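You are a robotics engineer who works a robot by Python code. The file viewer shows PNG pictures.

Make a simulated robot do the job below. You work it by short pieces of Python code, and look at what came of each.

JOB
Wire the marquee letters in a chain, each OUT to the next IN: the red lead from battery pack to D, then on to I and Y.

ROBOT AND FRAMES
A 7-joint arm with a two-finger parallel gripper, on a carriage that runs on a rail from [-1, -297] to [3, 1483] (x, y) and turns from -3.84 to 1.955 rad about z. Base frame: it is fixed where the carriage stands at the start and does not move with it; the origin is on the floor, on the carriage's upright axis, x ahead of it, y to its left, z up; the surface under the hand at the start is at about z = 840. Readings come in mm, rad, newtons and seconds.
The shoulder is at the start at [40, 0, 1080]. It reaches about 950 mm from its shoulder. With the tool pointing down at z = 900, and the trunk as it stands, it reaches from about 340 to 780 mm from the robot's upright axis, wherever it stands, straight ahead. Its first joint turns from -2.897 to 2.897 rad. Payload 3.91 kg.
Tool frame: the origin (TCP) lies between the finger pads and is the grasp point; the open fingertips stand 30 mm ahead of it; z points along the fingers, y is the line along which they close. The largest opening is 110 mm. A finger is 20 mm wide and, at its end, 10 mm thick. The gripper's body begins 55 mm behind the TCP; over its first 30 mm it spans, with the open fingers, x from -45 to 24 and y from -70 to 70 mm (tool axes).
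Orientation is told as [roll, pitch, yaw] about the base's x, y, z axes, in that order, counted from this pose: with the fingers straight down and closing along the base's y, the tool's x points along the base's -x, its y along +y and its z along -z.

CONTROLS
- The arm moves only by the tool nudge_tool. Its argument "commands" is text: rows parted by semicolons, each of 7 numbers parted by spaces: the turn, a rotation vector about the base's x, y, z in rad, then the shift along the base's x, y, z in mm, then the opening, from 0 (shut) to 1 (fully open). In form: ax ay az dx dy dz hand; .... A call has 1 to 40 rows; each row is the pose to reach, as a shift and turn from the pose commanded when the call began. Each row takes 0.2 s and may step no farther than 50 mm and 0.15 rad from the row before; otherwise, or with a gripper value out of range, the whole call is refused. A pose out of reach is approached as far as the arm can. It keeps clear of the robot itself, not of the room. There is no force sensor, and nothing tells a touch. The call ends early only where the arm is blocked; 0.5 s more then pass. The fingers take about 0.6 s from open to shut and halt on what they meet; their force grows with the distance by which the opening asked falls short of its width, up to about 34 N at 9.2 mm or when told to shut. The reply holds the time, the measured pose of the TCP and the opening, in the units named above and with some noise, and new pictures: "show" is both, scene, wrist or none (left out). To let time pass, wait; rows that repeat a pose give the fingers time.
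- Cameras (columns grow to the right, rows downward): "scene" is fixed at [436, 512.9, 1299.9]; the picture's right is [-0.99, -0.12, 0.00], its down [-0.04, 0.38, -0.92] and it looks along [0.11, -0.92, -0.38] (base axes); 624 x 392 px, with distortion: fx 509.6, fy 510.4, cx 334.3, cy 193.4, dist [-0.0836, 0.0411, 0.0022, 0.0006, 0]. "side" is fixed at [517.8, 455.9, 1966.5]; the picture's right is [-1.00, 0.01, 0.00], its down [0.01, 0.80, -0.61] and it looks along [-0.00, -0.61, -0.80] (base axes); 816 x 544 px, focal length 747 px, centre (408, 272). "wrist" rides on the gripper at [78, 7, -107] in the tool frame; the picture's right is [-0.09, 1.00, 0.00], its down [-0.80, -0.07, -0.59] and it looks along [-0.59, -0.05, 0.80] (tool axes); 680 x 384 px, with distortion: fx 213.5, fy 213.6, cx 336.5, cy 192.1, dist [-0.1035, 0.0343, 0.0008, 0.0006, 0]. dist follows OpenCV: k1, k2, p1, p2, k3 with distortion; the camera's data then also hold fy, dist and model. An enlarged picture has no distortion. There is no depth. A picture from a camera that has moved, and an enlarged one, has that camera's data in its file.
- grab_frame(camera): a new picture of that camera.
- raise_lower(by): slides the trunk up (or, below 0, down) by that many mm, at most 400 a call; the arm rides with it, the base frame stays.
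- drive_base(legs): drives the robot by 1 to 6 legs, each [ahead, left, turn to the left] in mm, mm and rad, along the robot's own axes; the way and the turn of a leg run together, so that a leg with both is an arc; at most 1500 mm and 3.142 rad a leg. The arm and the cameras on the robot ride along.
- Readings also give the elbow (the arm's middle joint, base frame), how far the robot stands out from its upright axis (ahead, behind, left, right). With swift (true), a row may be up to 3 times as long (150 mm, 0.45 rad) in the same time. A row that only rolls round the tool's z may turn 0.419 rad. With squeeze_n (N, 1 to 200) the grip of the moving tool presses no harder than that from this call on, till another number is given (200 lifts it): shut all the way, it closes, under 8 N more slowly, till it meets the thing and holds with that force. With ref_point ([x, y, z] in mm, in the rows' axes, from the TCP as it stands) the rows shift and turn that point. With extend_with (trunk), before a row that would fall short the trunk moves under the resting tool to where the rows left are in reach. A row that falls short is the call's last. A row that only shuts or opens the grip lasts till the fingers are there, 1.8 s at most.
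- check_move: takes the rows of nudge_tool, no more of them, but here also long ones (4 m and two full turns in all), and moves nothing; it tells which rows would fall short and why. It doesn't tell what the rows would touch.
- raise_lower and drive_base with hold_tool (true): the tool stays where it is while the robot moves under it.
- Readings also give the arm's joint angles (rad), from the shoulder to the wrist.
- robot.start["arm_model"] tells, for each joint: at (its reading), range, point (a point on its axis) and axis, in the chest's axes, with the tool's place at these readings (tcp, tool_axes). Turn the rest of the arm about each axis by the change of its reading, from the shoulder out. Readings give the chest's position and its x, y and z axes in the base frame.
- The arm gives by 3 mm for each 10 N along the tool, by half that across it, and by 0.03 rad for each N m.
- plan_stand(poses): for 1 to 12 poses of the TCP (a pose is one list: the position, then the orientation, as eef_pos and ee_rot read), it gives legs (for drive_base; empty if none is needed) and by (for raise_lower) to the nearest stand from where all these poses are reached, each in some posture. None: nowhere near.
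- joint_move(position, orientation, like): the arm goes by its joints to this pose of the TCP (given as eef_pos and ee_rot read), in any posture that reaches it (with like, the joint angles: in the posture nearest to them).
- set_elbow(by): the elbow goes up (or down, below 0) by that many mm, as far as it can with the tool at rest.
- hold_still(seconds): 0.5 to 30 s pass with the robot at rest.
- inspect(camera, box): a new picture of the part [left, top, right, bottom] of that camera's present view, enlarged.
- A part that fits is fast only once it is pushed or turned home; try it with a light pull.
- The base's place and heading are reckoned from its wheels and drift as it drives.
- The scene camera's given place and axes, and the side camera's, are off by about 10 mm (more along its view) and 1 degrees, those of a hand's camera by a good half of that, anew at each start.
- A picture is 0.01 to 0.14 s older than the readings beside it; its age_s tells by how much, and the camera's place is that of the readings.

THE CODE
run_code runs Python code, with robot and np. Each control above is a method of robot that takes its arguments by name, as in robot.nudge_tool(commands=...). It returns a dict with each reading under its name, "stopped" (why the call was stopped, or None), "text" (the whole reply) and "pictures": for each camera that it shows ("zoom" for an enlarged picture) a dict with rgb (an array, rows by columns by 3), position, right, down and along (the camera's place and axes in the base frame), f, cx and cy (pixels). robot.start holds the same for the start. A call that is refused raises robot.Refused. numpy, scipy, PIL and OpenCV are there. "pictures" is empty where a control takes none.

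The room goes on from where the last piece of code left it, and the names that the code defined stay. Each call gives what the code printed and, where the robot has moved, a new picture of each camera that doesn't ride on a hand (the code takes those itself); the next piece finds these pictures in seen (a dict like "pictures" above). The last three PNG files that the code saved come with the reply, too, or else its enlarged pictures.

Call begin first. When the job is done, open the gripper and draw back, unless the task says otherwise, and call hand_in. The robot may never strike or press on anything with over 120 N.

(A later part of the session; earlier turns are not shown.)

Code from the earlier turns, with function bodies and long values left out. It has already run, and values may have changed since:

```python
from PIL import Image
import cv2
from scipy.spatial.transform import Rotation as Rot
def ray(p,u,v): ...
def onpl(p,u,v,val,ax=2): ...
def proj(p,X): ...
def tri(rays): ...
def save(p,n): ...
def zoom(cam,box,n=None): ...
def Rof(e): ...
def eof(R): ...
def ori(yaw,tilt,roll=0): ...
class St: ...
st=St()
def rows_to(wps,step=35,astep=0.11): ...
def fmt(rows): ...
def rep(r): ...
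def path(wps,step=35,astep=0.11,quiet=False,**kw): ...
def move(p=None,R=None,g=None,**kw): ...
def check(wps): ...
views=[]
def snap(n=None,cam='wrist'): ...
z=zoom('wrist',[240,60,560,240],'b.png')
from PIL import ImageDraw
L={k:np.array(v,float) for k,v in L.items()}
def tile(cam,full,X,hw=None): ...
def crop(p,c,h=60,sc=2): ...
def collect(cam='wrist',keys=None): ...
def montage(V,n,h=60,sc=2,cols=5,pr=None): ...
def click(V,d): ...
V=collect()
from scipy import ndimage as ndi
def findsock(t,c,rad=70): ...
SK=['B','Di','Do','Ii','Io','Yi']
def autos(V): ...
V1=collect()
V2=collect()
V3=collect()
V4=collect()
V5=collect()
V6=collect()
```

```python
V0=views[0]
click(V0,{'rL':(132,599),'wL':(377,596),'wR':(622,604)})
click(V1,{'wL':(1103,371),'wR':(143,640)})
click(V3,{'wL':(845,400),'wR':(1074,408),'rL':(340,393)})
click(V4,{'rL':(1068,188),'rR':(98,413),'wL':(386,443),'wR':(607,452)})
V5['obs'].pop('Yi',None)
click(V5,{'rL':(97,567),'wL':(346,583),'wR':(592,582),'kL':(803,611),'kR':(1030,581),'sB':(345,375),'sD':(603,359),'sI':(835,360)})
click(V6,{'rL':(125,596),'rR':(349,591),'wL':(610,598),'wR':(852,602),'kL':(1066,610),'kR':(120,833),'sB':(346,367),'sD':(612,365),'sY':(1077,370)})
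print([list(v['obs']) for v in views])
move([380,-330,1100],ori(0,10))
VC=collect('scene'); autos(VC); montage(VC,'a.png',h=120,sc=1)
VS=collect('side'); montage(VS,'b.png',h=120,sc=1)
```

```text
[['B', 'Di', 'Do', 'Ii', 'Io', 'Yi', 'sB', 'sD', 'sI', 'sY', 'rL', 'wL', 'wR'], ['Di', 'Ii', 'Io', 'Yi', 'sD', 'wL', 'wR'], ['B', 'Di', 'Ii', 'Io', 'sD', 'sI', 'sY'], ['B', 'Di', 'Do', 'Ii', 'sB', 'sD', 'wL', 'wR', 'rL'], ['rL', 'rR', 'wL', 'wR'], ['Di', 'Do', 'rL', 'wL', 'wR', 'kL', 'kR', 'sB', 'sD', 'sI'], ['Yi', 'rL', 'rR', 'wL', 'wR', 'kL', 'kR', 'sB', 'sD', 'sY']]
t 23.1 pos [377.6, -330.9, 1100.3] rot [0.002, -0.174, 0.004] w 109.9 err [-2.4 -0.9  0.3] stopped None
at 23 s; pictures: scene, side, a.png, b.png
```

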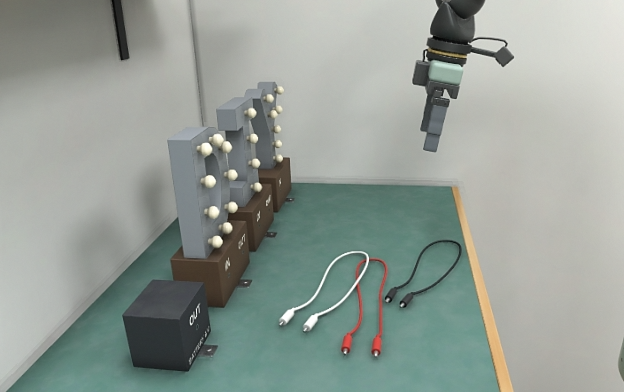

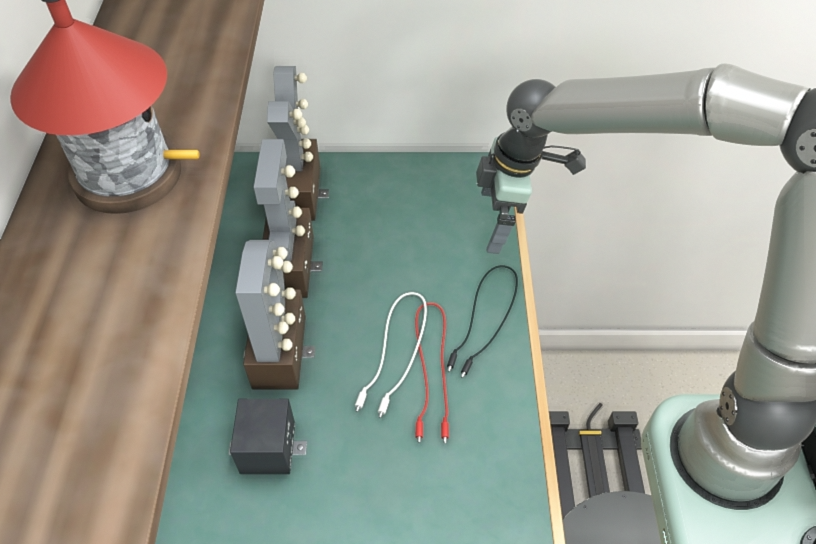

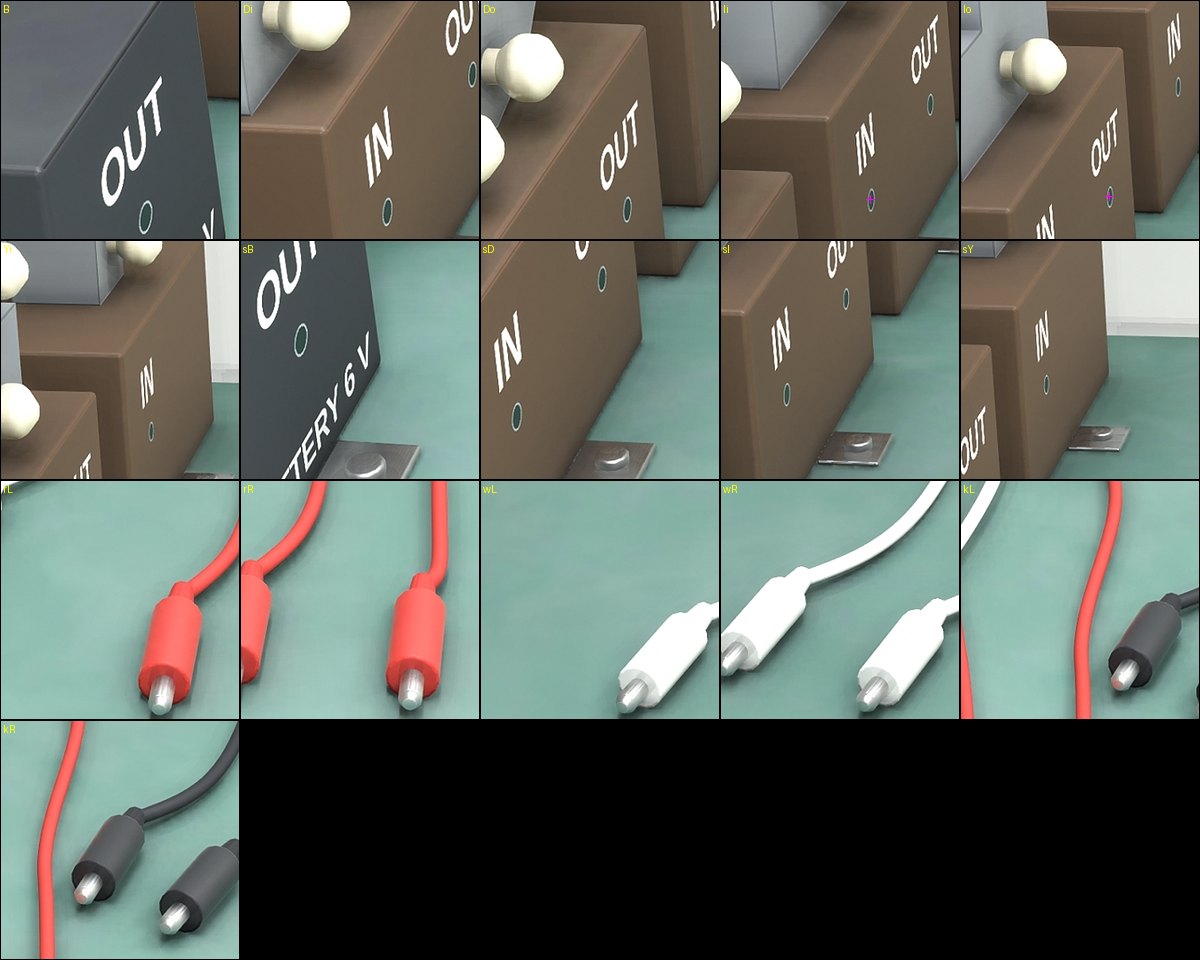

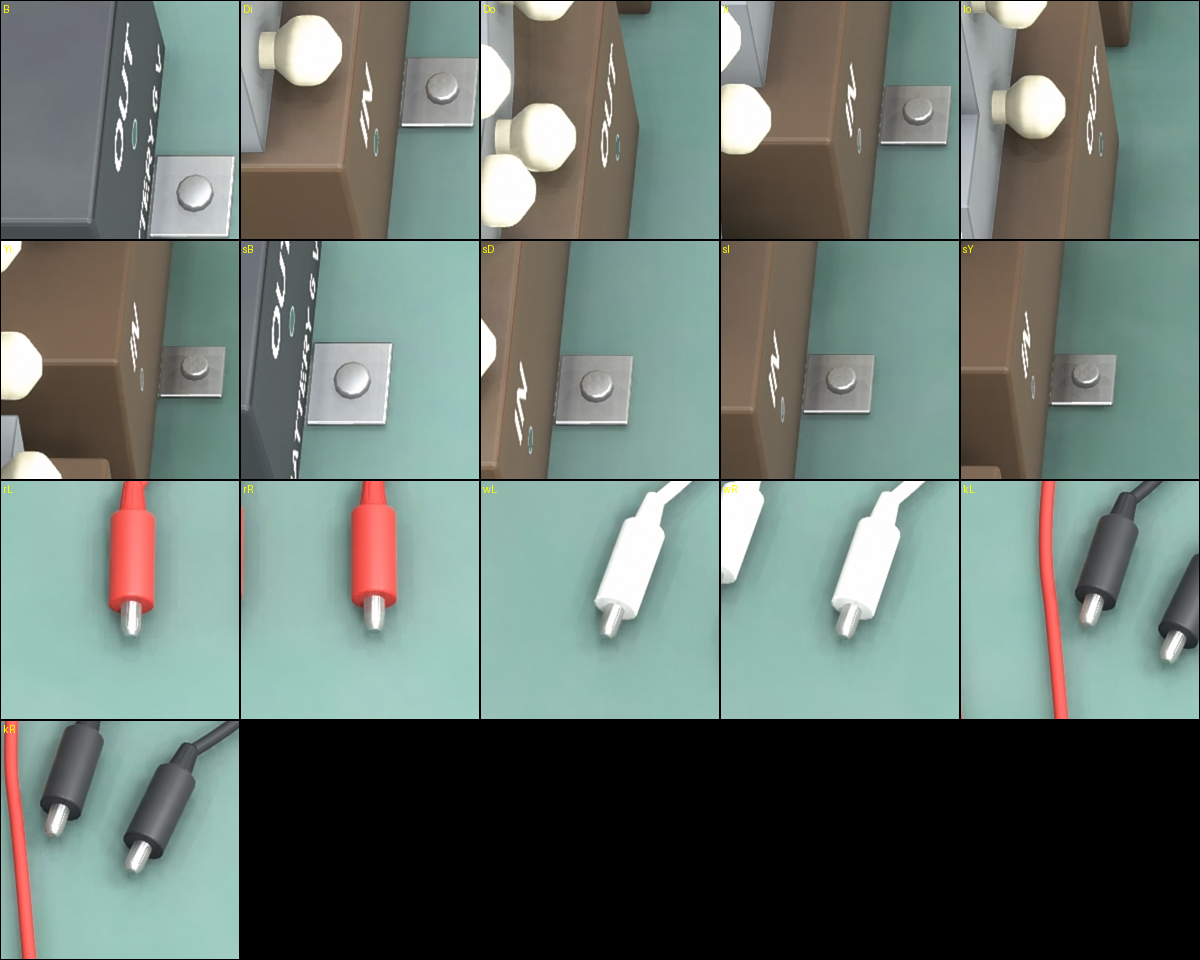

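```python
click(VC,{'B':(146,216.5),'Di':(387.5,211.5),'Do':(627.5,209.5),'Yi':(151,431),'sB':(366,463),'sD':(612,455),'sI':(858,440),'sY':(1102,431),'rL':(160,703),'rR':(410,698),'wL':(628,701),'wR':(869,700),'kL':(1122,679),'kR':(172,924)})
click(VS,{'B':(134.5,134),'Di':(376.5,142),'Do':(617.5,146.5),'Ii':(859,140),'Io':(1101,145),'Yi':(142,379),'sB':(352,378),'sD':(596,383.5),'sI':(841,378),'sY':(1086,373),'rL':(131.5,626),'rR':(374.5,622),'wL':(610,628),'wR':(847,629),'kL':(1090,617),'kR':(135,863)})
from scipy.optimize import least_squares
def corr(p,x):
    q=dict(p); Rc=np.array([p['right'],p['down'],p['along']]).T
    Rn=Rc@Rot.from_rotvec(x[3:6]).as_matrix()
    q['position']=np.array(p['position'])+Rc@x[:3]; q['right'],q['down'],q['along']=Rn.T
    return q
def fromtool(p,r,mount):
    q=dict(p);R=Rof(r['ee_rot']); q['position']=np.array(r['eef_pos'])+R@mount[0]; q['right'],q['down'],q['along']=(R@mount[1]).T; return q
for v in views:
    if v['cam']=='wrist':
        R=Rof(v['r']['ee_rot']);f=v['full']
        print(R.T@(f['position']-v['r']['eef_pos']),1000*R.T@f['along'],1000*R.T@f['right'])
def BA(views,sp=0.7,sr=0.003):
    ks=list(L); wv=[v for v in views if v['cam']=='wrist']
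    def un(x): return {'wrist':x[:6],'scene':x[6:12],'side':x[12:18]},{k:x[18+3*i:21+3*i] for i,k in enumerate(ks)},x[18+3*len(ks):].reshape(-1,6)
    def res(x,det=False):
        c,LL,pv=un(x);out=[];j=0
        for v in views:
            rr={}
            for k,o in v['obs'].items():
                t=corr(v['tiles'][k],c[v['cam']])
                if v['cam']=='wrist':
                    # pose error about the TCP
                    e=pv[j];dR=Rot.from_rotvec(e[3:]).as_matrix();tp=np.array(v['r']['eef_pos'])
                    t['position']=tp+e[:3]+dR@(t['position']-tp)
                    for a in('right','down','along'): t[a]=dR@t[a]
                d=proj(t,LL[k])-o; rr[k]=np.round(d,1)
                out+=list(d/((1.0 if k in SK else 2.5) if v['cam']=='wrist' else (0.8 if k in SK else 1.5)))
            if det: print(v['cam'],rr)
            if v['cam']=='wrist': j+=1
        out+=list((pv/np.array([sp]*3+[sr]*3)).ravel())
        out+=list(c['wrist']/np.array([6]*3+[.01]*3))+list(c['scene']/np.array([15]*3+[.02]*3))+list(c['side']/np.array([15]*3+[.02]*3))
        return np.array(out)
    x0=np.concatenate([np.zeros(18)]+[L[k] for k in ks]+[np.zeros(6*len(wv))])
    so=least_squares(res,x0,loss='soft_l1',x_scale='jac'); res(so.x,True)
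    sd=np.sqrt(np.diag(np.linalg.inv(so.jac.T@so.jac)))
    return un(so.x),un(sd)
(cal,LL,pv),(sc_,sL,_)=BA(views)
for k in cal: print(k,cal[k][:3],np.degrees(cal[k][3:]),sc_[k][:3],np.degrees(sc_[k][3:]))
for k in LL: print(k,LL[k],sL[k])
print(pv*np.array([1,1,1,1000,1000,1000]))
```

```text
[  78.25    7.2  -106.78] [-591.93  -51.54  804.34] [-87.02 996.28  -0.22]
[  75.74    5.51 -105.48] [-591.78  -52.41  804.39] [-87.76 996.2    0.36]
[  78.24    8.17 -107.12] [-592.59  -50.25  803.88] [-87.23 996.21  -2.06]
[  78.27    6.38 -107.67] [-591.97  -50.63  804.33] [-84.02 996.42   0.79]
[  77.09    5.34 -107.26] [-590.37  -51.86  805.41] [-88.38 996.13  -0.6 ]
[  76.63    7.74 -107.81] [-593.66  -51.15  803.18] [-88.78 996.09  -2.17]
[  77.02    6.69 -108.17] [-590.12  -51.84  805.73] [-87.39 996.13   0.13]
wrist {'B': array([ 0., -0.]), 'Di': array([0.1, 0. ]), 'Do': array([-0.2, -0.1]), 'Ii': array([-0.1,  0.1]), 'Io': array([ 0.5, -0.2]), 'Yi': array([ 0.2, -0.1]), 'sB': array([0.4, 1.1]), 'sD': array([-0.2,  0.1]), 'sI': array([-0.7,  0.6]), 'sY': array([-2.9,  1.2]), 'rL': array([ 0. , -0.2]), 'wL': array([-0.3,  0.4]), 'wR': array([0., 1.])}
wrist {'Di': array([-0. ,  0.2]), 'Ii': array([-0.1, -0.2]), 'Io': array([0.1, 0.1]), 'Yi': array([-0.1,  0.1]), 'sD': array([-0.6, -0.3]), 'wL': array([0.2, 0.6]), 'wR': array([ 0.9, -0.5])}
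wrist {'B': array([ 0.1, -0. ]), 'Di': array([-0.2, -0.3]), 'Ii': array([-0.2,  0.1]), 'Io': array([ 0.1, -0. ]), 'sD': array([0.1, 0.8]), 'sI': array([-0.1,  0.1]), 'sY': array([-0.3, -0.7])}
wrist {'B': array([-0.4,  0.3]), 'Di': array([0.3, 0. ]), 'Do': array([ 0. , -0.3]), 'Ii': array([0. , 0.1]), 'sB': array([-0.4,  0.1]), 'sD': array([-0.3, -0.8]), 'wL': array([ 0.3, -1.4]), 'wR': array([ 0.3, -0.9]), 'rL': array([-0.3,  1.6])}
wrist {'rL': array([0.1, 0. ]), 'rR': array([-0.2, -0.4]), 'wL': array([ 0.4, -0.2]), 'wR': array([-0.1, -0.5])}
wrist {'Di': array([-0. , -0.2]), 'Do': array([0.2, 0.2]), 'rL': array([-1. ,  2.2]), 'wL': array([ 0.7, -0.6]), 'wR': array([0.4, 0.3]), 'kL': array([ 0.1, -1.4]), 'kR': array([-0.5, -1.3]), 'sB': array([-0.4, -0.4]), 'sD': array([ 0.4, -0.5]), 'sI': array([0.6, 0.4])}
wrist {'Yi': array([ 0. , -0.1]), 'rL': array([-0.6, -0.2]), 'rR': array([0. , 1.2]), 'wL': array([-0. , -0.3]), 'wR': array([ 0. , -0.5]), 'kL': array([0.3, 0.1]), 'kR': array([-0.6, -0.4]), 'sB': array([-0.4,  0.4]), 'sD': array([0.2, 0.5]), 'sY': array([0.3, 0.2])}
scene {'Ii': array([-0.1,  0. ]), 'Io': array([0.5, 0.1]), 'B': array([-0. ,  0.3]), 'Di': array([ 0.1, -0.2]), 'Do': array([-0.1, -0.5]), 'Yi': array([0.2, 0. ]), 'sB': array([-0.3,  0.4]), 'sD': array([-0.5, -0.4]), 'sI': array([-0. ,  0.4]), 'sY': array([-0.9,  0.2]), 'rL': array([0.8, 0. ]), 'rR': array([ 0.3, -0. ]), 'wL': array([ 0.4, -0.2]), 'wR': array([-0.2, -0. ]), 'kL': array([-0.1,  0.1]), 'kR': array([-1.9, -0.1])}
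side {'B': array([ 0.1, -0.3]), 'Di': array([-0.2, -0. ]), 'Do': array([0. , 0.4]), 'Ii': array([0.1, 0.2]), 'Io': array([ 0. , -0.7]), 'Yi': array([-0. , -0.1]), 'sB': array([ 0.5, -0.2]), 'sD': array([0.4, 0.7]), 'sI': array([0.1, 0.1]), 'sY': array([-0.2,  0.8]), 'rL': array([-0.1,  2.1]), 'rR': array([0.2, 0.3]), 'wL': array([-0.6, -0.1]), 'wR': array([-0.4, -0.6]), 'kL': array([-0.2, -0.8]), 'kR': array([ 0.2, -0.1])}
wrist [ 2.78 -0.63 -3.5 ] [-0.06  0.31  0.1 ] [0.93 2.47 1.53] [0.18 0.2  0.19]
scene [ 3.08 -4.13 10.58] [ 1.09 -0.69  0.84] [3.09 3.51 2.87] [0.15 0.23 0.22]
side [-3.08  2.36 -0.63] [ 0.24  0.01 -0.33] [6.   4.46 4.31] [0.19 0.27 0.23]
B [699.73 -48.75 880.47] [0.94 0.99 3.01]
Di [ 699.34 -188.3   880.7 ] [0.99 0.84 2.89]
Do [ 699.23 -268.21  880.72] [1.16 0.9  2.84]
Ii [ 699.02 -377.92  880.94] [1.5  1.13 2.81]
Io [ 698.67 -457.49  881.16] [1.79 1.42 2.8 ]
Yi [ 698.5  -567.51  881.28] [2.18 1.89 2.84]
sB [687.75 -48.72 845.38] [0.95 0.97 3.08]
sD [ 687.58 -228.23  845.18] [1.08 0.85 2.94]
sI [ 687.16 -417.73  845.44] [1.67 1.37 2.91]
sY [ 686.66 -607.28  845.68] [2.38 2.35 3.  ]
rL [497.17 -57.71 846.91] [0.74 0.74 3.14]
rR [455.55 -56.67 846.99] [0.83 0.81 3.18]
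wL [ 598.65 -112.75  847.21] [0.73 0.68 3.05]
wR [ 560.4  -101.66  847.15] [0.68 0.66 3.07]
kL [ 444.06 -188.54  847.74] [0.8  1.01 3.2 ]
kR [ 421.59 -176.88  847.19] [0.83 1.02 3.23]
[[ 0.56 -0.04  0.58 -0.09 -1.15  0.26]
 [-0.25  0.57  0.76 -1.34 -0.41 -0.54]
 [-0.45 -0.53 -0.12 -0.47  0.78  0.37]
 [ 0.21  0.2  -0.31  0.98  0.57 -1.25]
 [-0.24 -0.3  -0.32 -0.49  0.48  0.01]
 [-0.04  0.45 -0.22  1.06  0.07  0.72]
 [ 0.24 -0.28 -0.05  0.3  -0.4   0.15]]
at 23 s; pictures: none, as the robot has not moved
```

```python
L={k:v.copy() for k,v in LL.items()}
r=move([450,-50,1080],ori(0,10)); print(r['text'])
print(robot.plan_stand(poses=[[665,-568,905,0,-0.44,0],[665,-49,905,0,-0.44,0],[455,-90,870,0,-0.44,1.57]])['text'])
r=robot.drive_base(legs=[[0,-240,0]]); print(r['text'])
st.p=np.array(r['eef_pos']); st.R=Rof(r['ee_rot']); st.last=r
```

```text
t 25.3 pos [451.2, -51.2, 1082.4] rot [-0.002, -0.174, 0.002] w 109.9 err [ 1.2 -1.2  2.4] stopped None
time_s: 25.3
eef_pos: [451.2, -51.2, 1082.4]
ee_rot: [-0.002, -0.174, 0.002]
gripper_width: 109.9
joint angles: [1.131, 0.117, 1.054, 2.115, -0.122, 0.799, -0.012]
elbow: [96.6, -46.1, 1457.6]
joints allow a turn about the tool's z of: [2.967, -3.84]
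trunk travel left (down, up): [-525.0, 65.0]
robot x, y, heading: [-3.2, -0.5, -0.002]
stands out: [484.0, 209.0, 1694.0, 507.0]
chest position: [0.8, 0.8, 1079.3]
chest axes: [[1.0, 0.0, 0.0], [0.0, 1.0, 0.0002], [0.0, -0.0002, 1.0]]
legs: [[-0.7, -301.1, 0.0]]
by: 0.0
time_s: 27.2
eef_pos: [448.1, -291.3, 1080.8]
ee_rot: [0.0, -0.174, 0.004]
gripper_width: 109.9
joint angles: [1.133, 0.115, 1.056, 2.115, -0.117, 0.799, -0.017]
elbow: [95.4, -286.3, 1454.7]
trunk travel left (down, up): [-525.0, 65.0]
robot x, y, heading: [2.6, -236.9, 0.002]
stands out: [484.0, 209.0, 1935.0, 266.0]
chest position: [-1.4, -241.6, 1079.8]
chest axes: [[1.0, 0.0016, 0.0], [-0.0016, 1.0, 0.0001], [0.0, -0.0001, 1.0]]
at 27 s; pictures: scene, side
```

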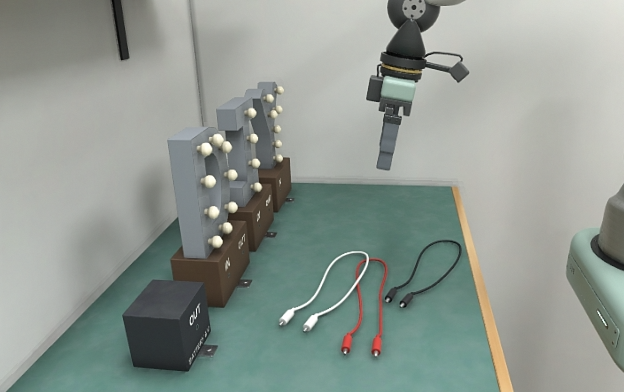

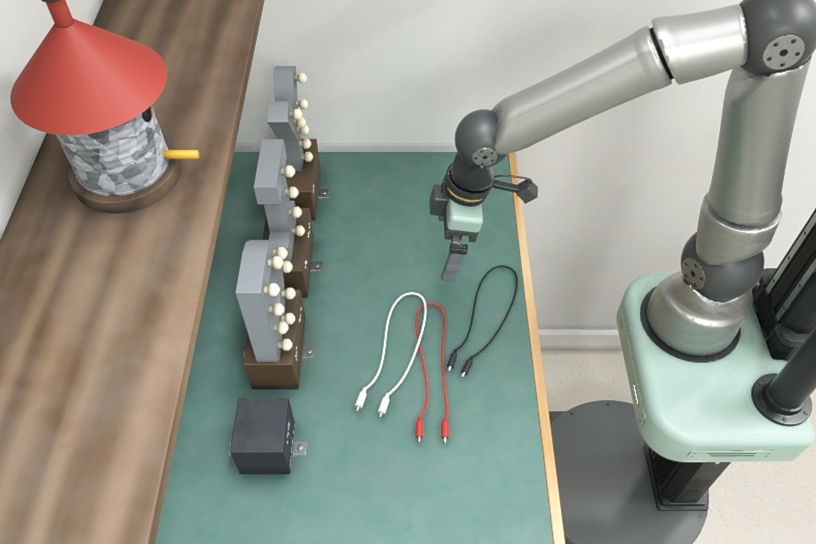

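```python
check([([500,-300,950],ori(0,25)),([670,-568,905],ori(0,25)),([670,-49,905],ori(0,25)),([455,-90,870],ori(90,25)),([520,-560,875],ori(90,0))])
def C_(p,cam): return corr(p,cal[cam])
nv=[]
for P,R in [([600,-120,930],ori(0,30)),([600,-330,930],ori(0,30)),([600,-510,930],ori(0,30))]:
    move(P,R,0.0); V=collect(keys=SK); autos(V); nv.append(V)
    print({k:np.round(o-proj(C_(V['tiles'][k],'wrist'),L[k]),1) for k,o in V['obs'].items()})
    montage(V,'abc'[len(nv)-1]+'.png',cols=6,sc=1)
```

```text
every row is in reach
t 29.3 pos [601.4, -122.2, 931.0] rot [0.001, -0.518, 0.004] w 0.1 err [ 1.4 -2.2  1. ] stopped None
{'B': array([-1.2, -5.1]), 'Di': array([ 2.1, -5.4]), 'Do': array([ 3.6, -4.8]), 'Ii': array([ 5.1, -4.9]), 'Io': array([ 6.5, -4.8])}
t 31.4 pos [601.8, -328.7, 929.0] rot [-0.002, -0.521, 0.006] w 0.1 err [ 1.8  1.3 -1. ] stopped None
{'B': array([-12. ,  -2.4]), 'Di': array([-4.9, -2.4]), 'Do': array([-1.3, -2.8]), 'Ii': array([ 1.8, -3.4]), 'Io': array([ 2.5, -3.3]), 'Yi': array([ 4.4, -2.9])}
t 33.5 pos [600.8, -509.8, 931.0] rot [0.0, -0.519, 0.004] w 0.1 err [0.8 0.2 1. ] stopped None
{'Di': array([-9.5, -4.4]), 'Do': array([-6.5, -5.1]), 'Ii': array([-4.8, -6.2]), 'Io': array([-5.6, -7.1]), 'Yi': array([-2.6, -8. ])}
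at 34 s; pictures: scene, side, a.png, b.png, c.png
```

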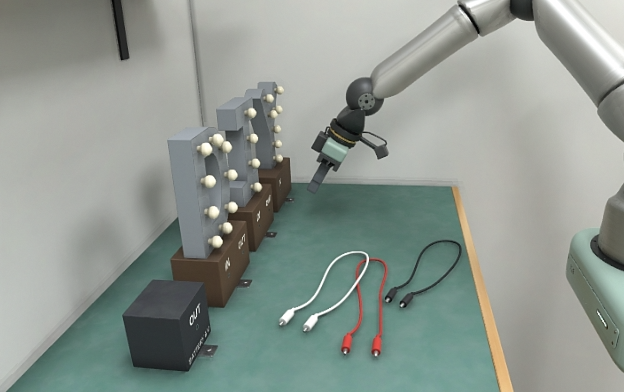

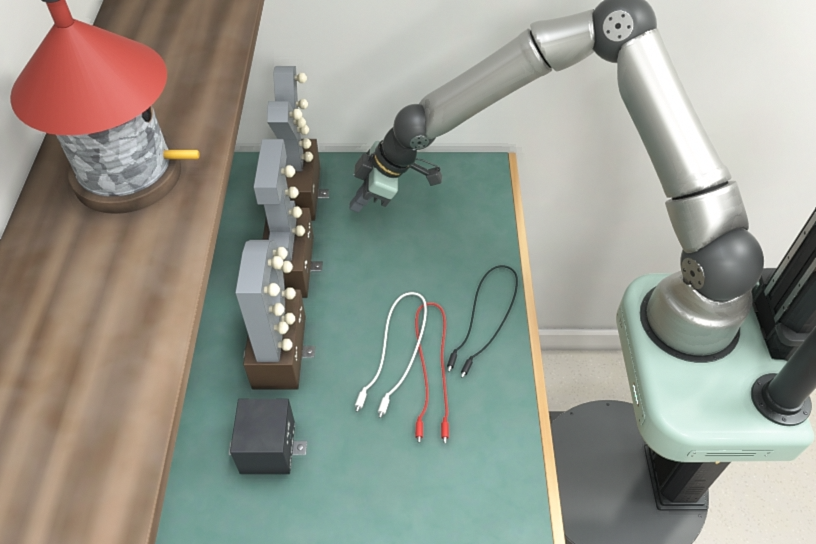

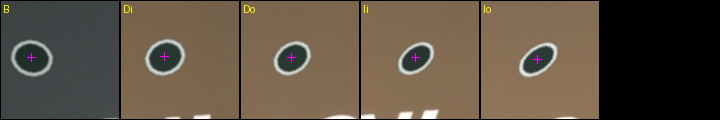

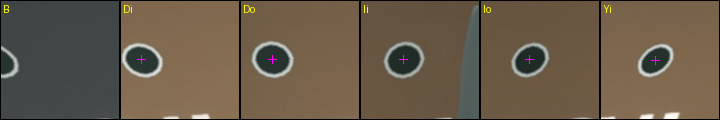

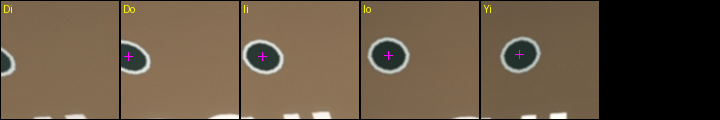

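```python
def pose(r=None):
    r=r or st.last; return np.array(r['eef_pos']),Rof(r['ee_rot'])
def drawpts(p,cam,segs,col=(255,0,255),im=None):
    im=im or Image.fromarray(p['rgb']); d=ImageDraw.Draw(im); q=C_(p,cam)
    for a,b in segs:
        d.line([tuple(proj(q,a)),tuple(proj(q,b))],fill=col)
    return im
def fingersegs(tp,tR,w):
    segs=[]
    for sg in(-1,1):
        c=[np.array([x,sg*(w/2+y),30.]) for x,y in[(-10,0),(10,0),(10,10),(-10,10)]]
        for i in range(4):
            segs.append((tp+tR@c[i],tp+tR@c[(i+1)%4])); segs.append((tp+tR@c[i],tp+tR@(c[i]-[0,0,30])))
    return segs
def tileat(cam,X,k=6):
    full=snap(cam=cam); H,W=full['rgb'].shape[:2]; u,v=proj(C_(full,cam),X); bw,bh=W/k,H/k
    l=np.clip(u-bw/2,0,W-bw-1);t=np.clip(v-bh/2,0,H-bh-1)
    return zoom(cam,[l,t,l+bw,t+bh])
move([530,-20,940],ori(0,0)); move([530,-20,895]); st.last=robot.hold_still(seconds=0.5)
tp,tR=pose(); print(st.last['text'])
FT={}
for cam,n in [('scene','a'),('side','b'),('wrist','c')]:
    t=tileat(cam,tp+tR@[0,0,20],6 if cam!='wrist' else 5); FT[cam]=t
    im=drawpts(t,cam,fingersegs(tp,tR,0)); W,H=im.size
    M=Image.new('RGB',(2*W,H)); M.paste(Image.fromarray(t['rgb']),(0,0)); M.paste(im,(W,0)); M.save(n+'.png')
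FTpose=(tp,tR)
```

```text
t 37.4 pos [531.0, -20.6, 941.2] rot [0.002, 0.001, 0.002] w 0.1 err [ 1.  -0.6  1.2] stopped None
t 38.3 pos [531.0, -20.1, 895.1] rot [0.002, -0.001, 0.002] w 0.1 err [ 1.  -0.1  0.1] stopped None
time_s: 38.8
eef_pos: [530.7, -20.0, 895.2]
ee_rot: [0.002, -0.001, 0.002]
gripper_width: 0.1
joint angles: [0.145, 0.873, 0.808, 1.726, -0.785, 0.899, 1.004]
elbow: [345.9, -260.0, 1305.2]
trunk travel left (down, up): [-525.0, 65.0]
robot x, y, heading: [-2.8, -244.0, -0.002]
stands out: [588.0, 209.0, 1935.0, 265.0]
chest position: [-1.1, -242.7, 1080.1]
chest axes: [[1.0, 0.0016, 0.0], [-0.0016, 1.0, 0.0], [0.0, 0.0, 1.0]]
at 39 s; pictures: scene, side, a.png, b.png, c.png
```

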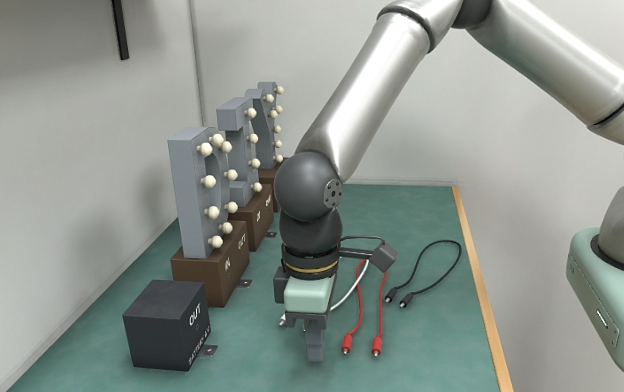

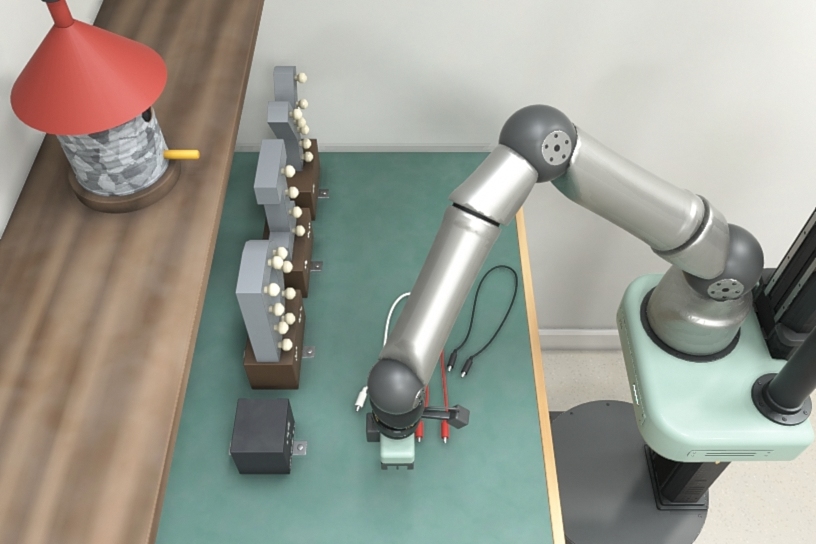

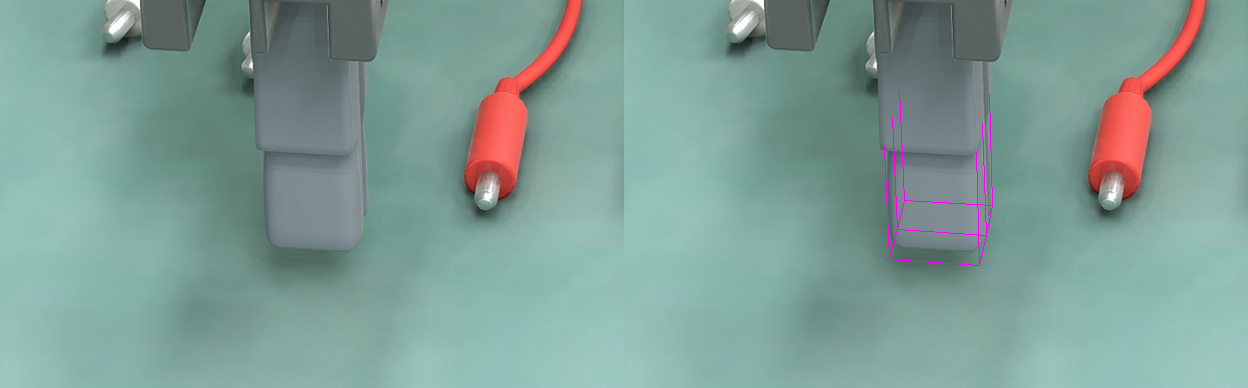

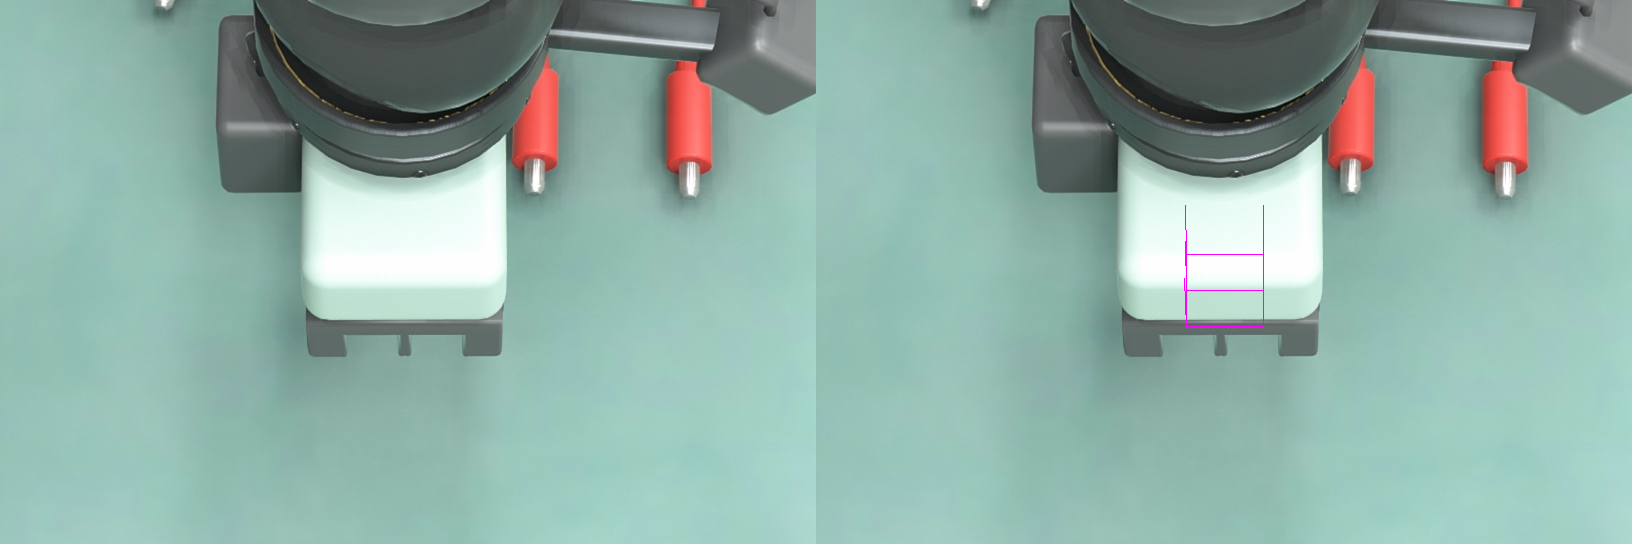

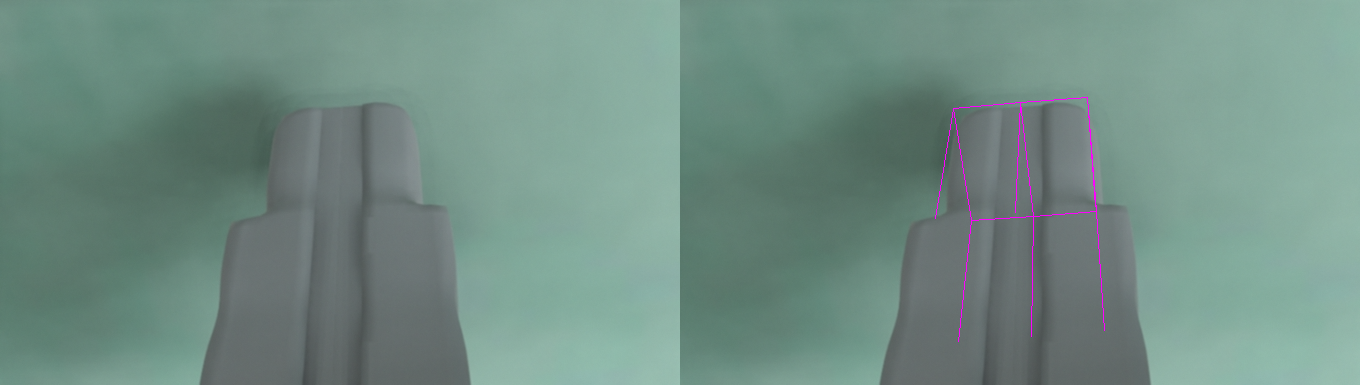

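```python
move([530,-20,980]); move([450,-450,1020],ori(0,10),0.3)
def ortho(p,cam,z,box,ppm=2):
    # top view: columns -> -x, rows -> +y (like the side camera)
    x0,x1,y0,y1=box; q=C_(p,cam)
    xs=np.arange(x1,x0,-1/ppm); ys=np.arange(y0,y1,1/ppm); X,Y=np.meshgrid(xs,ys)
    P=np.stack([X,Y,np.full_like(X,z)],-1).reshape(-1,3); uv=proj(q,P).T.reshape(X.shape+(2,)).astype(np.float32)
    im=Image.fromarray(cv2.remap(p['rgb'],uv[...,0],uv[...,1],cv2.INTER_CUBIC)); d=ImageDraw.Draw(im)
    for x in range(int(np.ceil(x0/50))*50,int(x1),50):
        for y in range(int(np.ceil(y0/50))*50,int(y1),50):
            u,v=(x1-x)*ppm,(y-y0)*ppm; d.line([u-3,v,u+3,v],fill=(255,255,0)); d.line([u,v-3,u,v+3],fill=(255,255,0))
            if x%100==0 and y%100==0: d.text((u+3,v+2),f'{x},{y}',fill=(255,255,0))
    return im
def topview(box,n,z=842,ppm=2):
    full=snap(cam='side'); q=C_(full,'side')
    uv=proj(q,np.array([[x,y,z] for x in box[:2] for y in box[2:]])).T
    lo=np.maximum(uv.min(0)-2,0);hi=np.minimum(uv.max(0)+2,[815,543])
    t=zoom('side',[lo[0],lo[1],hi[0],hi[1]]); ortho(t,'side',z,box,ppm).save(n); return t
t=topview((280,720,-420,0),'a.png')
# plug geometry from the earlier side tiles
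for k,pts in [('rL',[(131.5,637),(131.5,604),(133,513),(133,485),(109.5,560),(154.5,560)]),('rR',[(374.5,633),(374,599),(374,508)])]:
    ox,oy,x0,y0,sc=VS['lay'][k]
    for x,y in pts: print(k,onpl(C_(VS['tiles'][k],'side'),x0+x-ox,y0+y-oy,847))
```

```text
t 39.9 pos [528.2, -21.7, 981.5] rot [0.002, -0.001, 0.002] w 0.1 err [-1.8 -1.7  1.5] stopped None
t 43.0 pos [450.8, -448.5, 1019.6] rot [0.002, -0.172, 0.0] w 33.2 err [ 0.8  1.5 -0.4] stopped None
rL [497.16 -55.14 847.  ]
rL [497.05 -64.66 847.  ]
rL [496.31 -91.39 847.  ]
rL [496.21 -99.76 847.  ]
rL [502.85 -77.5  847.  ]
rL [490.67 -77.49 847.  ]
rR [455.69 -53.61 847.  ]
rR [455.5  -63.44 847.  ]
rR [454.61 -90.24 847.  ]
at 43 s; pictures: scene, side, a.png
```

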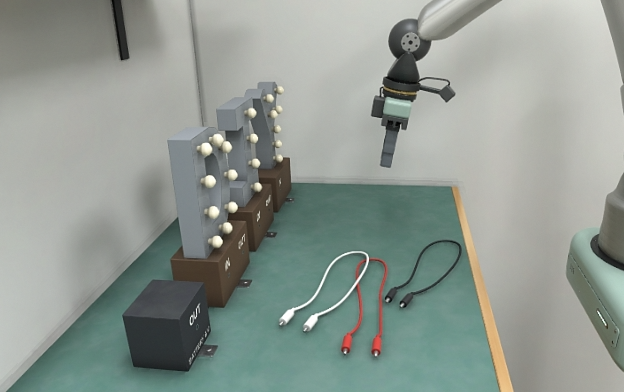

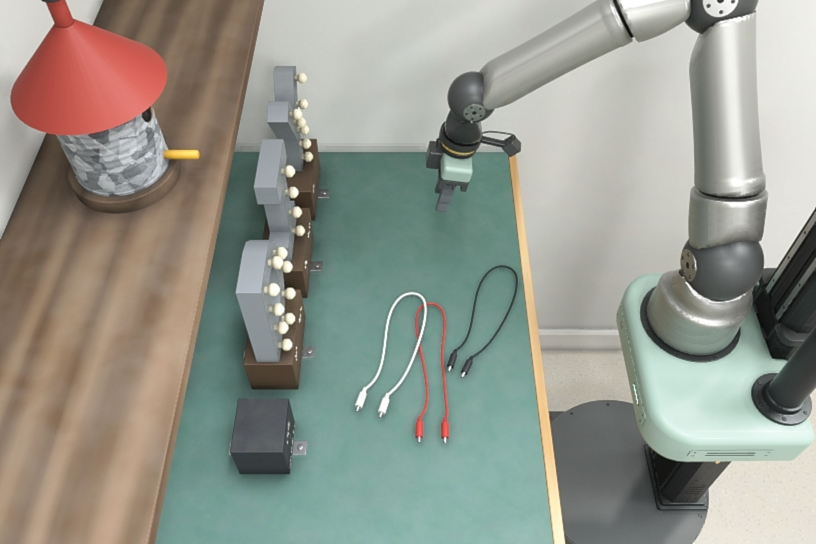

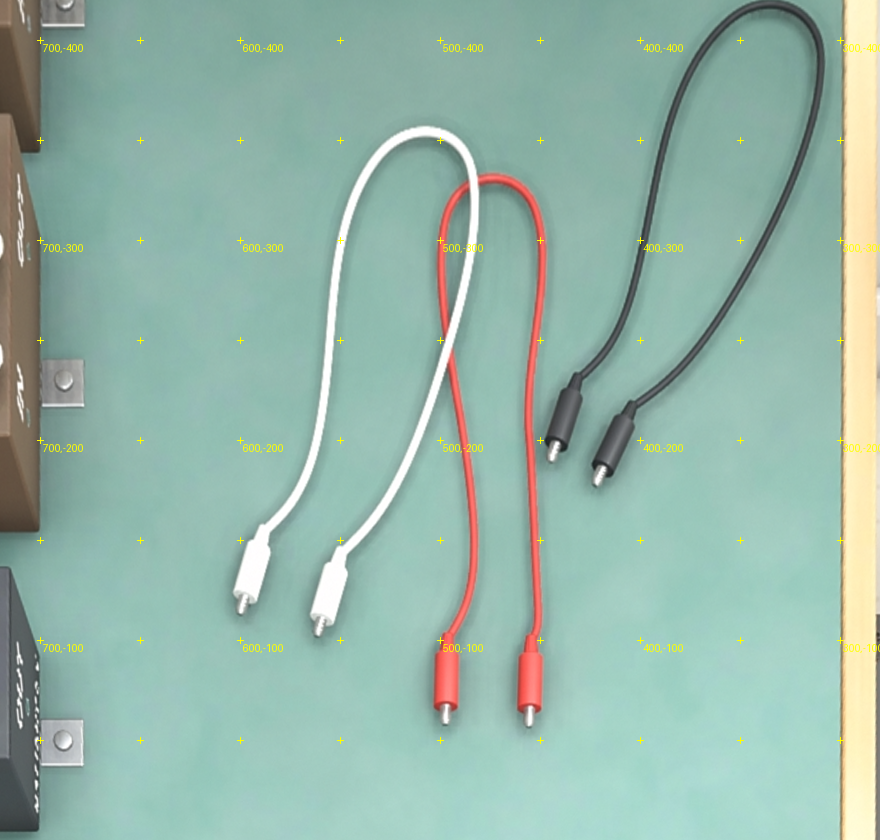

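```python
def go(p,R=None,g=None,tol=0.6,n=3,**kw):
    """move, then trim so that the measured pose matches"""
    p=np.array(p,float); R=st.R if R is None else R
    r=move(p,R,g,quiet=True,**kw)
    for i in range(n):
        r=robot.hold_still(seconds=0.5); st.last=r
        e=p-np.array(r['eef_pos'])
        if np.linalg.norm(e)<tol or i==n-1: break
        move(st.p+e,quiet=True)
    rep(r); return r
def three(X,names='abc',k=(6,6,4),model=True):
    tp,tR=pose(); out={}
    for cam,n,kk in zip(('scene','side','wrist'),names,k):
        t=tileat(cam,X,kk); out[cam]=t; save(t,n+'.png')
    return out
move([508,-354.5,930],ori(0,0),20/110)
go([508,-354.5,885],step=15)
T=three([508,-354.5,845])
print(onpl(C_(T['wrist'],'wrist'),340,192,843))
```

```text
t 44.5 pos [507.6, -357.3, 930.2] rot [0.003, 0.001, 0.0] w 20.3 err [-0.4 -2.8  0.2] stopped None
t 48.2 pos [507.9, -354.7, 884.7] rot [0.003, 0.003, 0.002] w 20.3 err [ 1.8 -0.1 -1.1] stopped None
[ 507.34 -355.26  843.  ]
at 48 s; pictures: scene, side, a.png, b.png, c.png
```

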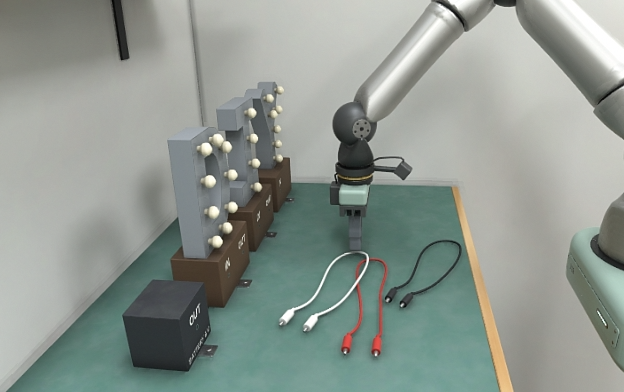

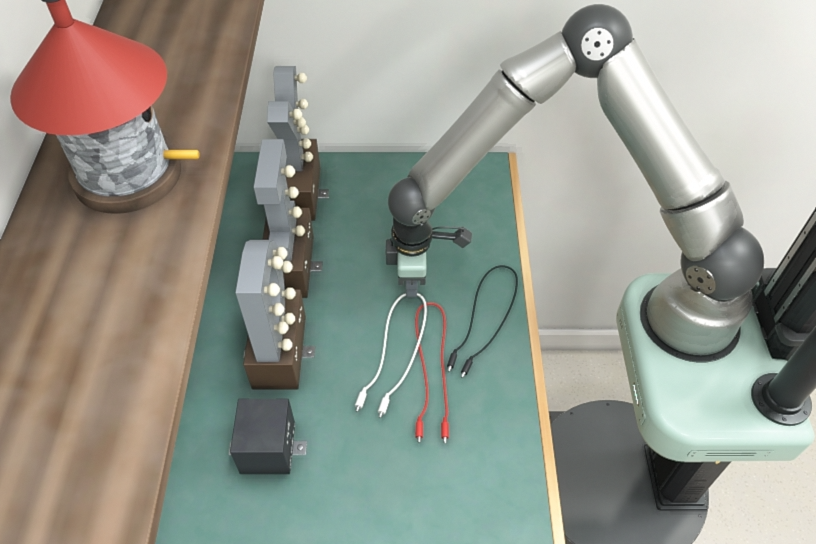

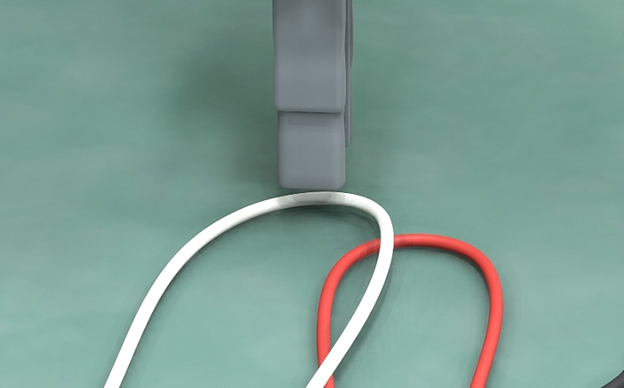

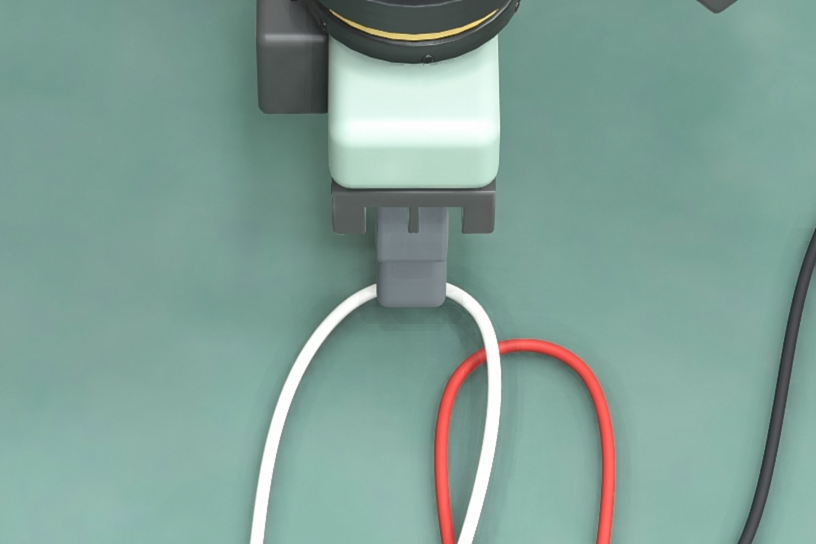

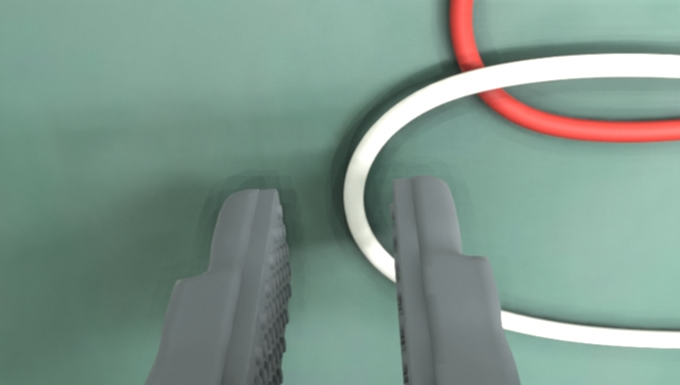

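```python
go([508,-352.5,871.3],step=6)
r=move(g=0.0,squeeze_n=15)
r=robot.hold_still(seconds=1); print(r['gripper_width'])
move(st.p+[0,0,15],step=8)
move(st.p+[35,-90,0],step=12)
t=topview((280,720,-620,0),'a.png',ppm=1.5)
```

```text
t 50.5 pos [508.1, -352.3, 871.7] rot [0.003, 0.003, 0.002] w 20.3 err [ 0.6 -0.2  0.7] stopped None
t 51.5 pos [508.1, -352.3, 871.7] rot [0.003, 0.003, 0.002] w 3.3 err [ 0.6 -0.2  0.7] stopped None
3.3
t 53.3 pos [510.0, -352.6, 887.7] rot [0.003, 0.003, 0.002] w 3.3 err [ 2.5 -0.5  1.7] stopped None
t 56.1 pos [542.4, -441.0, 886.6] rot [0.003, 0.003, 0.002] w 3.3 err [-0.1  1.1  0.6] stopped None
at 56 s; pictures: scene, side, a.png
```

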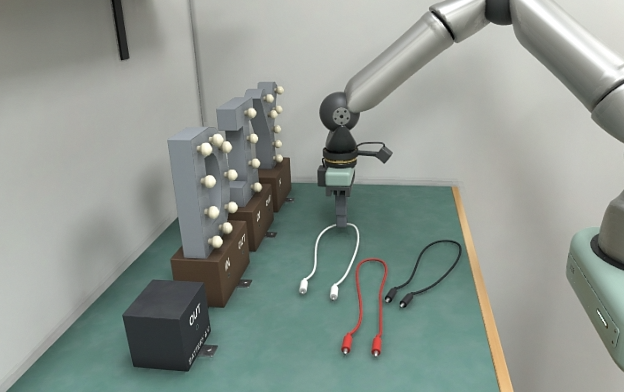

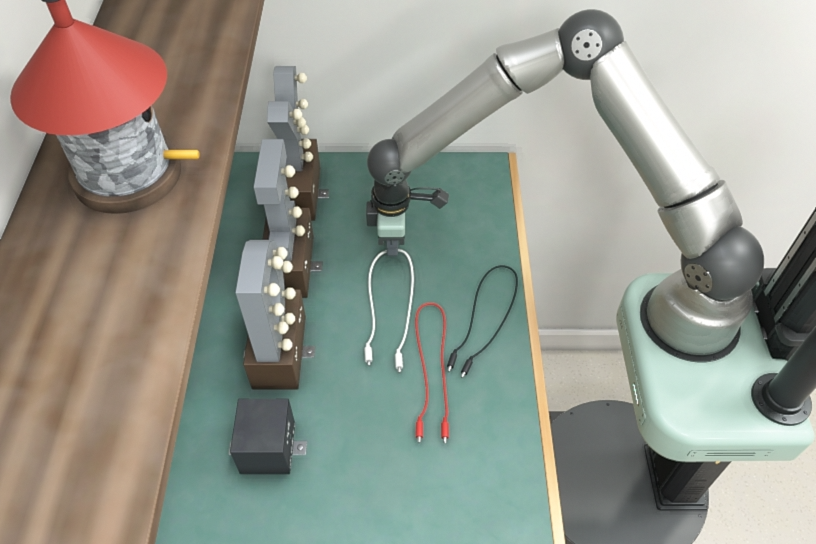

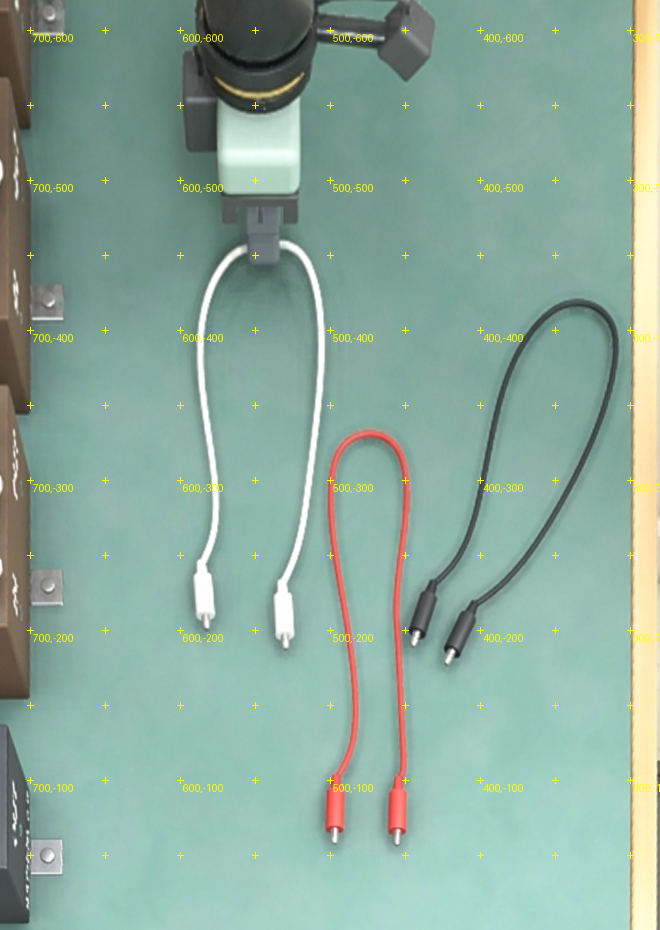

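```python
move([545,-560,886],step=12)
move([545,-560,873],step=6)
move(g=20/110); robot.hold_still(seconds=0.5)
move([545,-560,950],step=20)
move([500,-200,950],ori(45,15),26/110)
move([497,-90,915],ori(90,25))
st.last=robot.hold_still(seconds=0.5); print(st.last['text'])
t=topview((280,720,-620,0),'a.png',ppm=1.5)
w=tileat('wrist',[497,-75,847],3); save(w,'b.png')
```

```text
t 58.7 pos [546.4, -559.8, 885.6] rot [0.003, 0.003, 0.002] w 3.3 err [ 1.4  0.2 -0.4] stopped None
t 59.7 pos [546.8, -559.8, 873.9] rot [0.003, 0.003, 0.002] w 3.3 err [1.8 0.2 0.9] stopped None
t 60.3 pos [546.8, -559.8, 873.9] rot [0.003, 0.003, 0.002] w 20.5 err [1.8 0.2 0.9] stopped None
t 62.1 pos [546.4, -558.6, 949.5] rot [0.003, 0.003, 0.0] w 20.5 err [ 1.4  1.4 -0.5] stopped None
t 64.8 pos [501.1, -199.3, 951.7] rot [-0.004, -0.257, 0.782] w 25.5 err [1.1 0.7 1.7] stopped None
t 66.8 pos [497.5, -88.6, 915.9] rot [0.0, -0.438, 1.57] w 25.5 err [0.5 1.4 0.9] stopped None
time_s: 67.3
eef_pos: [497.9, -88.7, 915.7]
ee_rot: [0.0, -0.438, 1.568]
gripper_width: 25.5
joint angles: [0.764, 1.098, 1.272, 1.998, -0.934, 0.757, -0.658]
elbow: [311.1, -451.4, 1243.6]
trunk travel left (down, up): [-525.0, 65.0]
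robot x, y, heading: [-2.8, -244.0, -0.002]
stands out: [557.0, 209.0, 1935.0, 293.0]
chest position: [-0.7, -241.5, 1078.9]
chest axes: [[1.0, 0.0016, 0.0], [-0.0016, 1.0, 0.0], [0.0, 0.0, 1.0]]
at 67 s; pictures: scene, side, a.png, b.png
```

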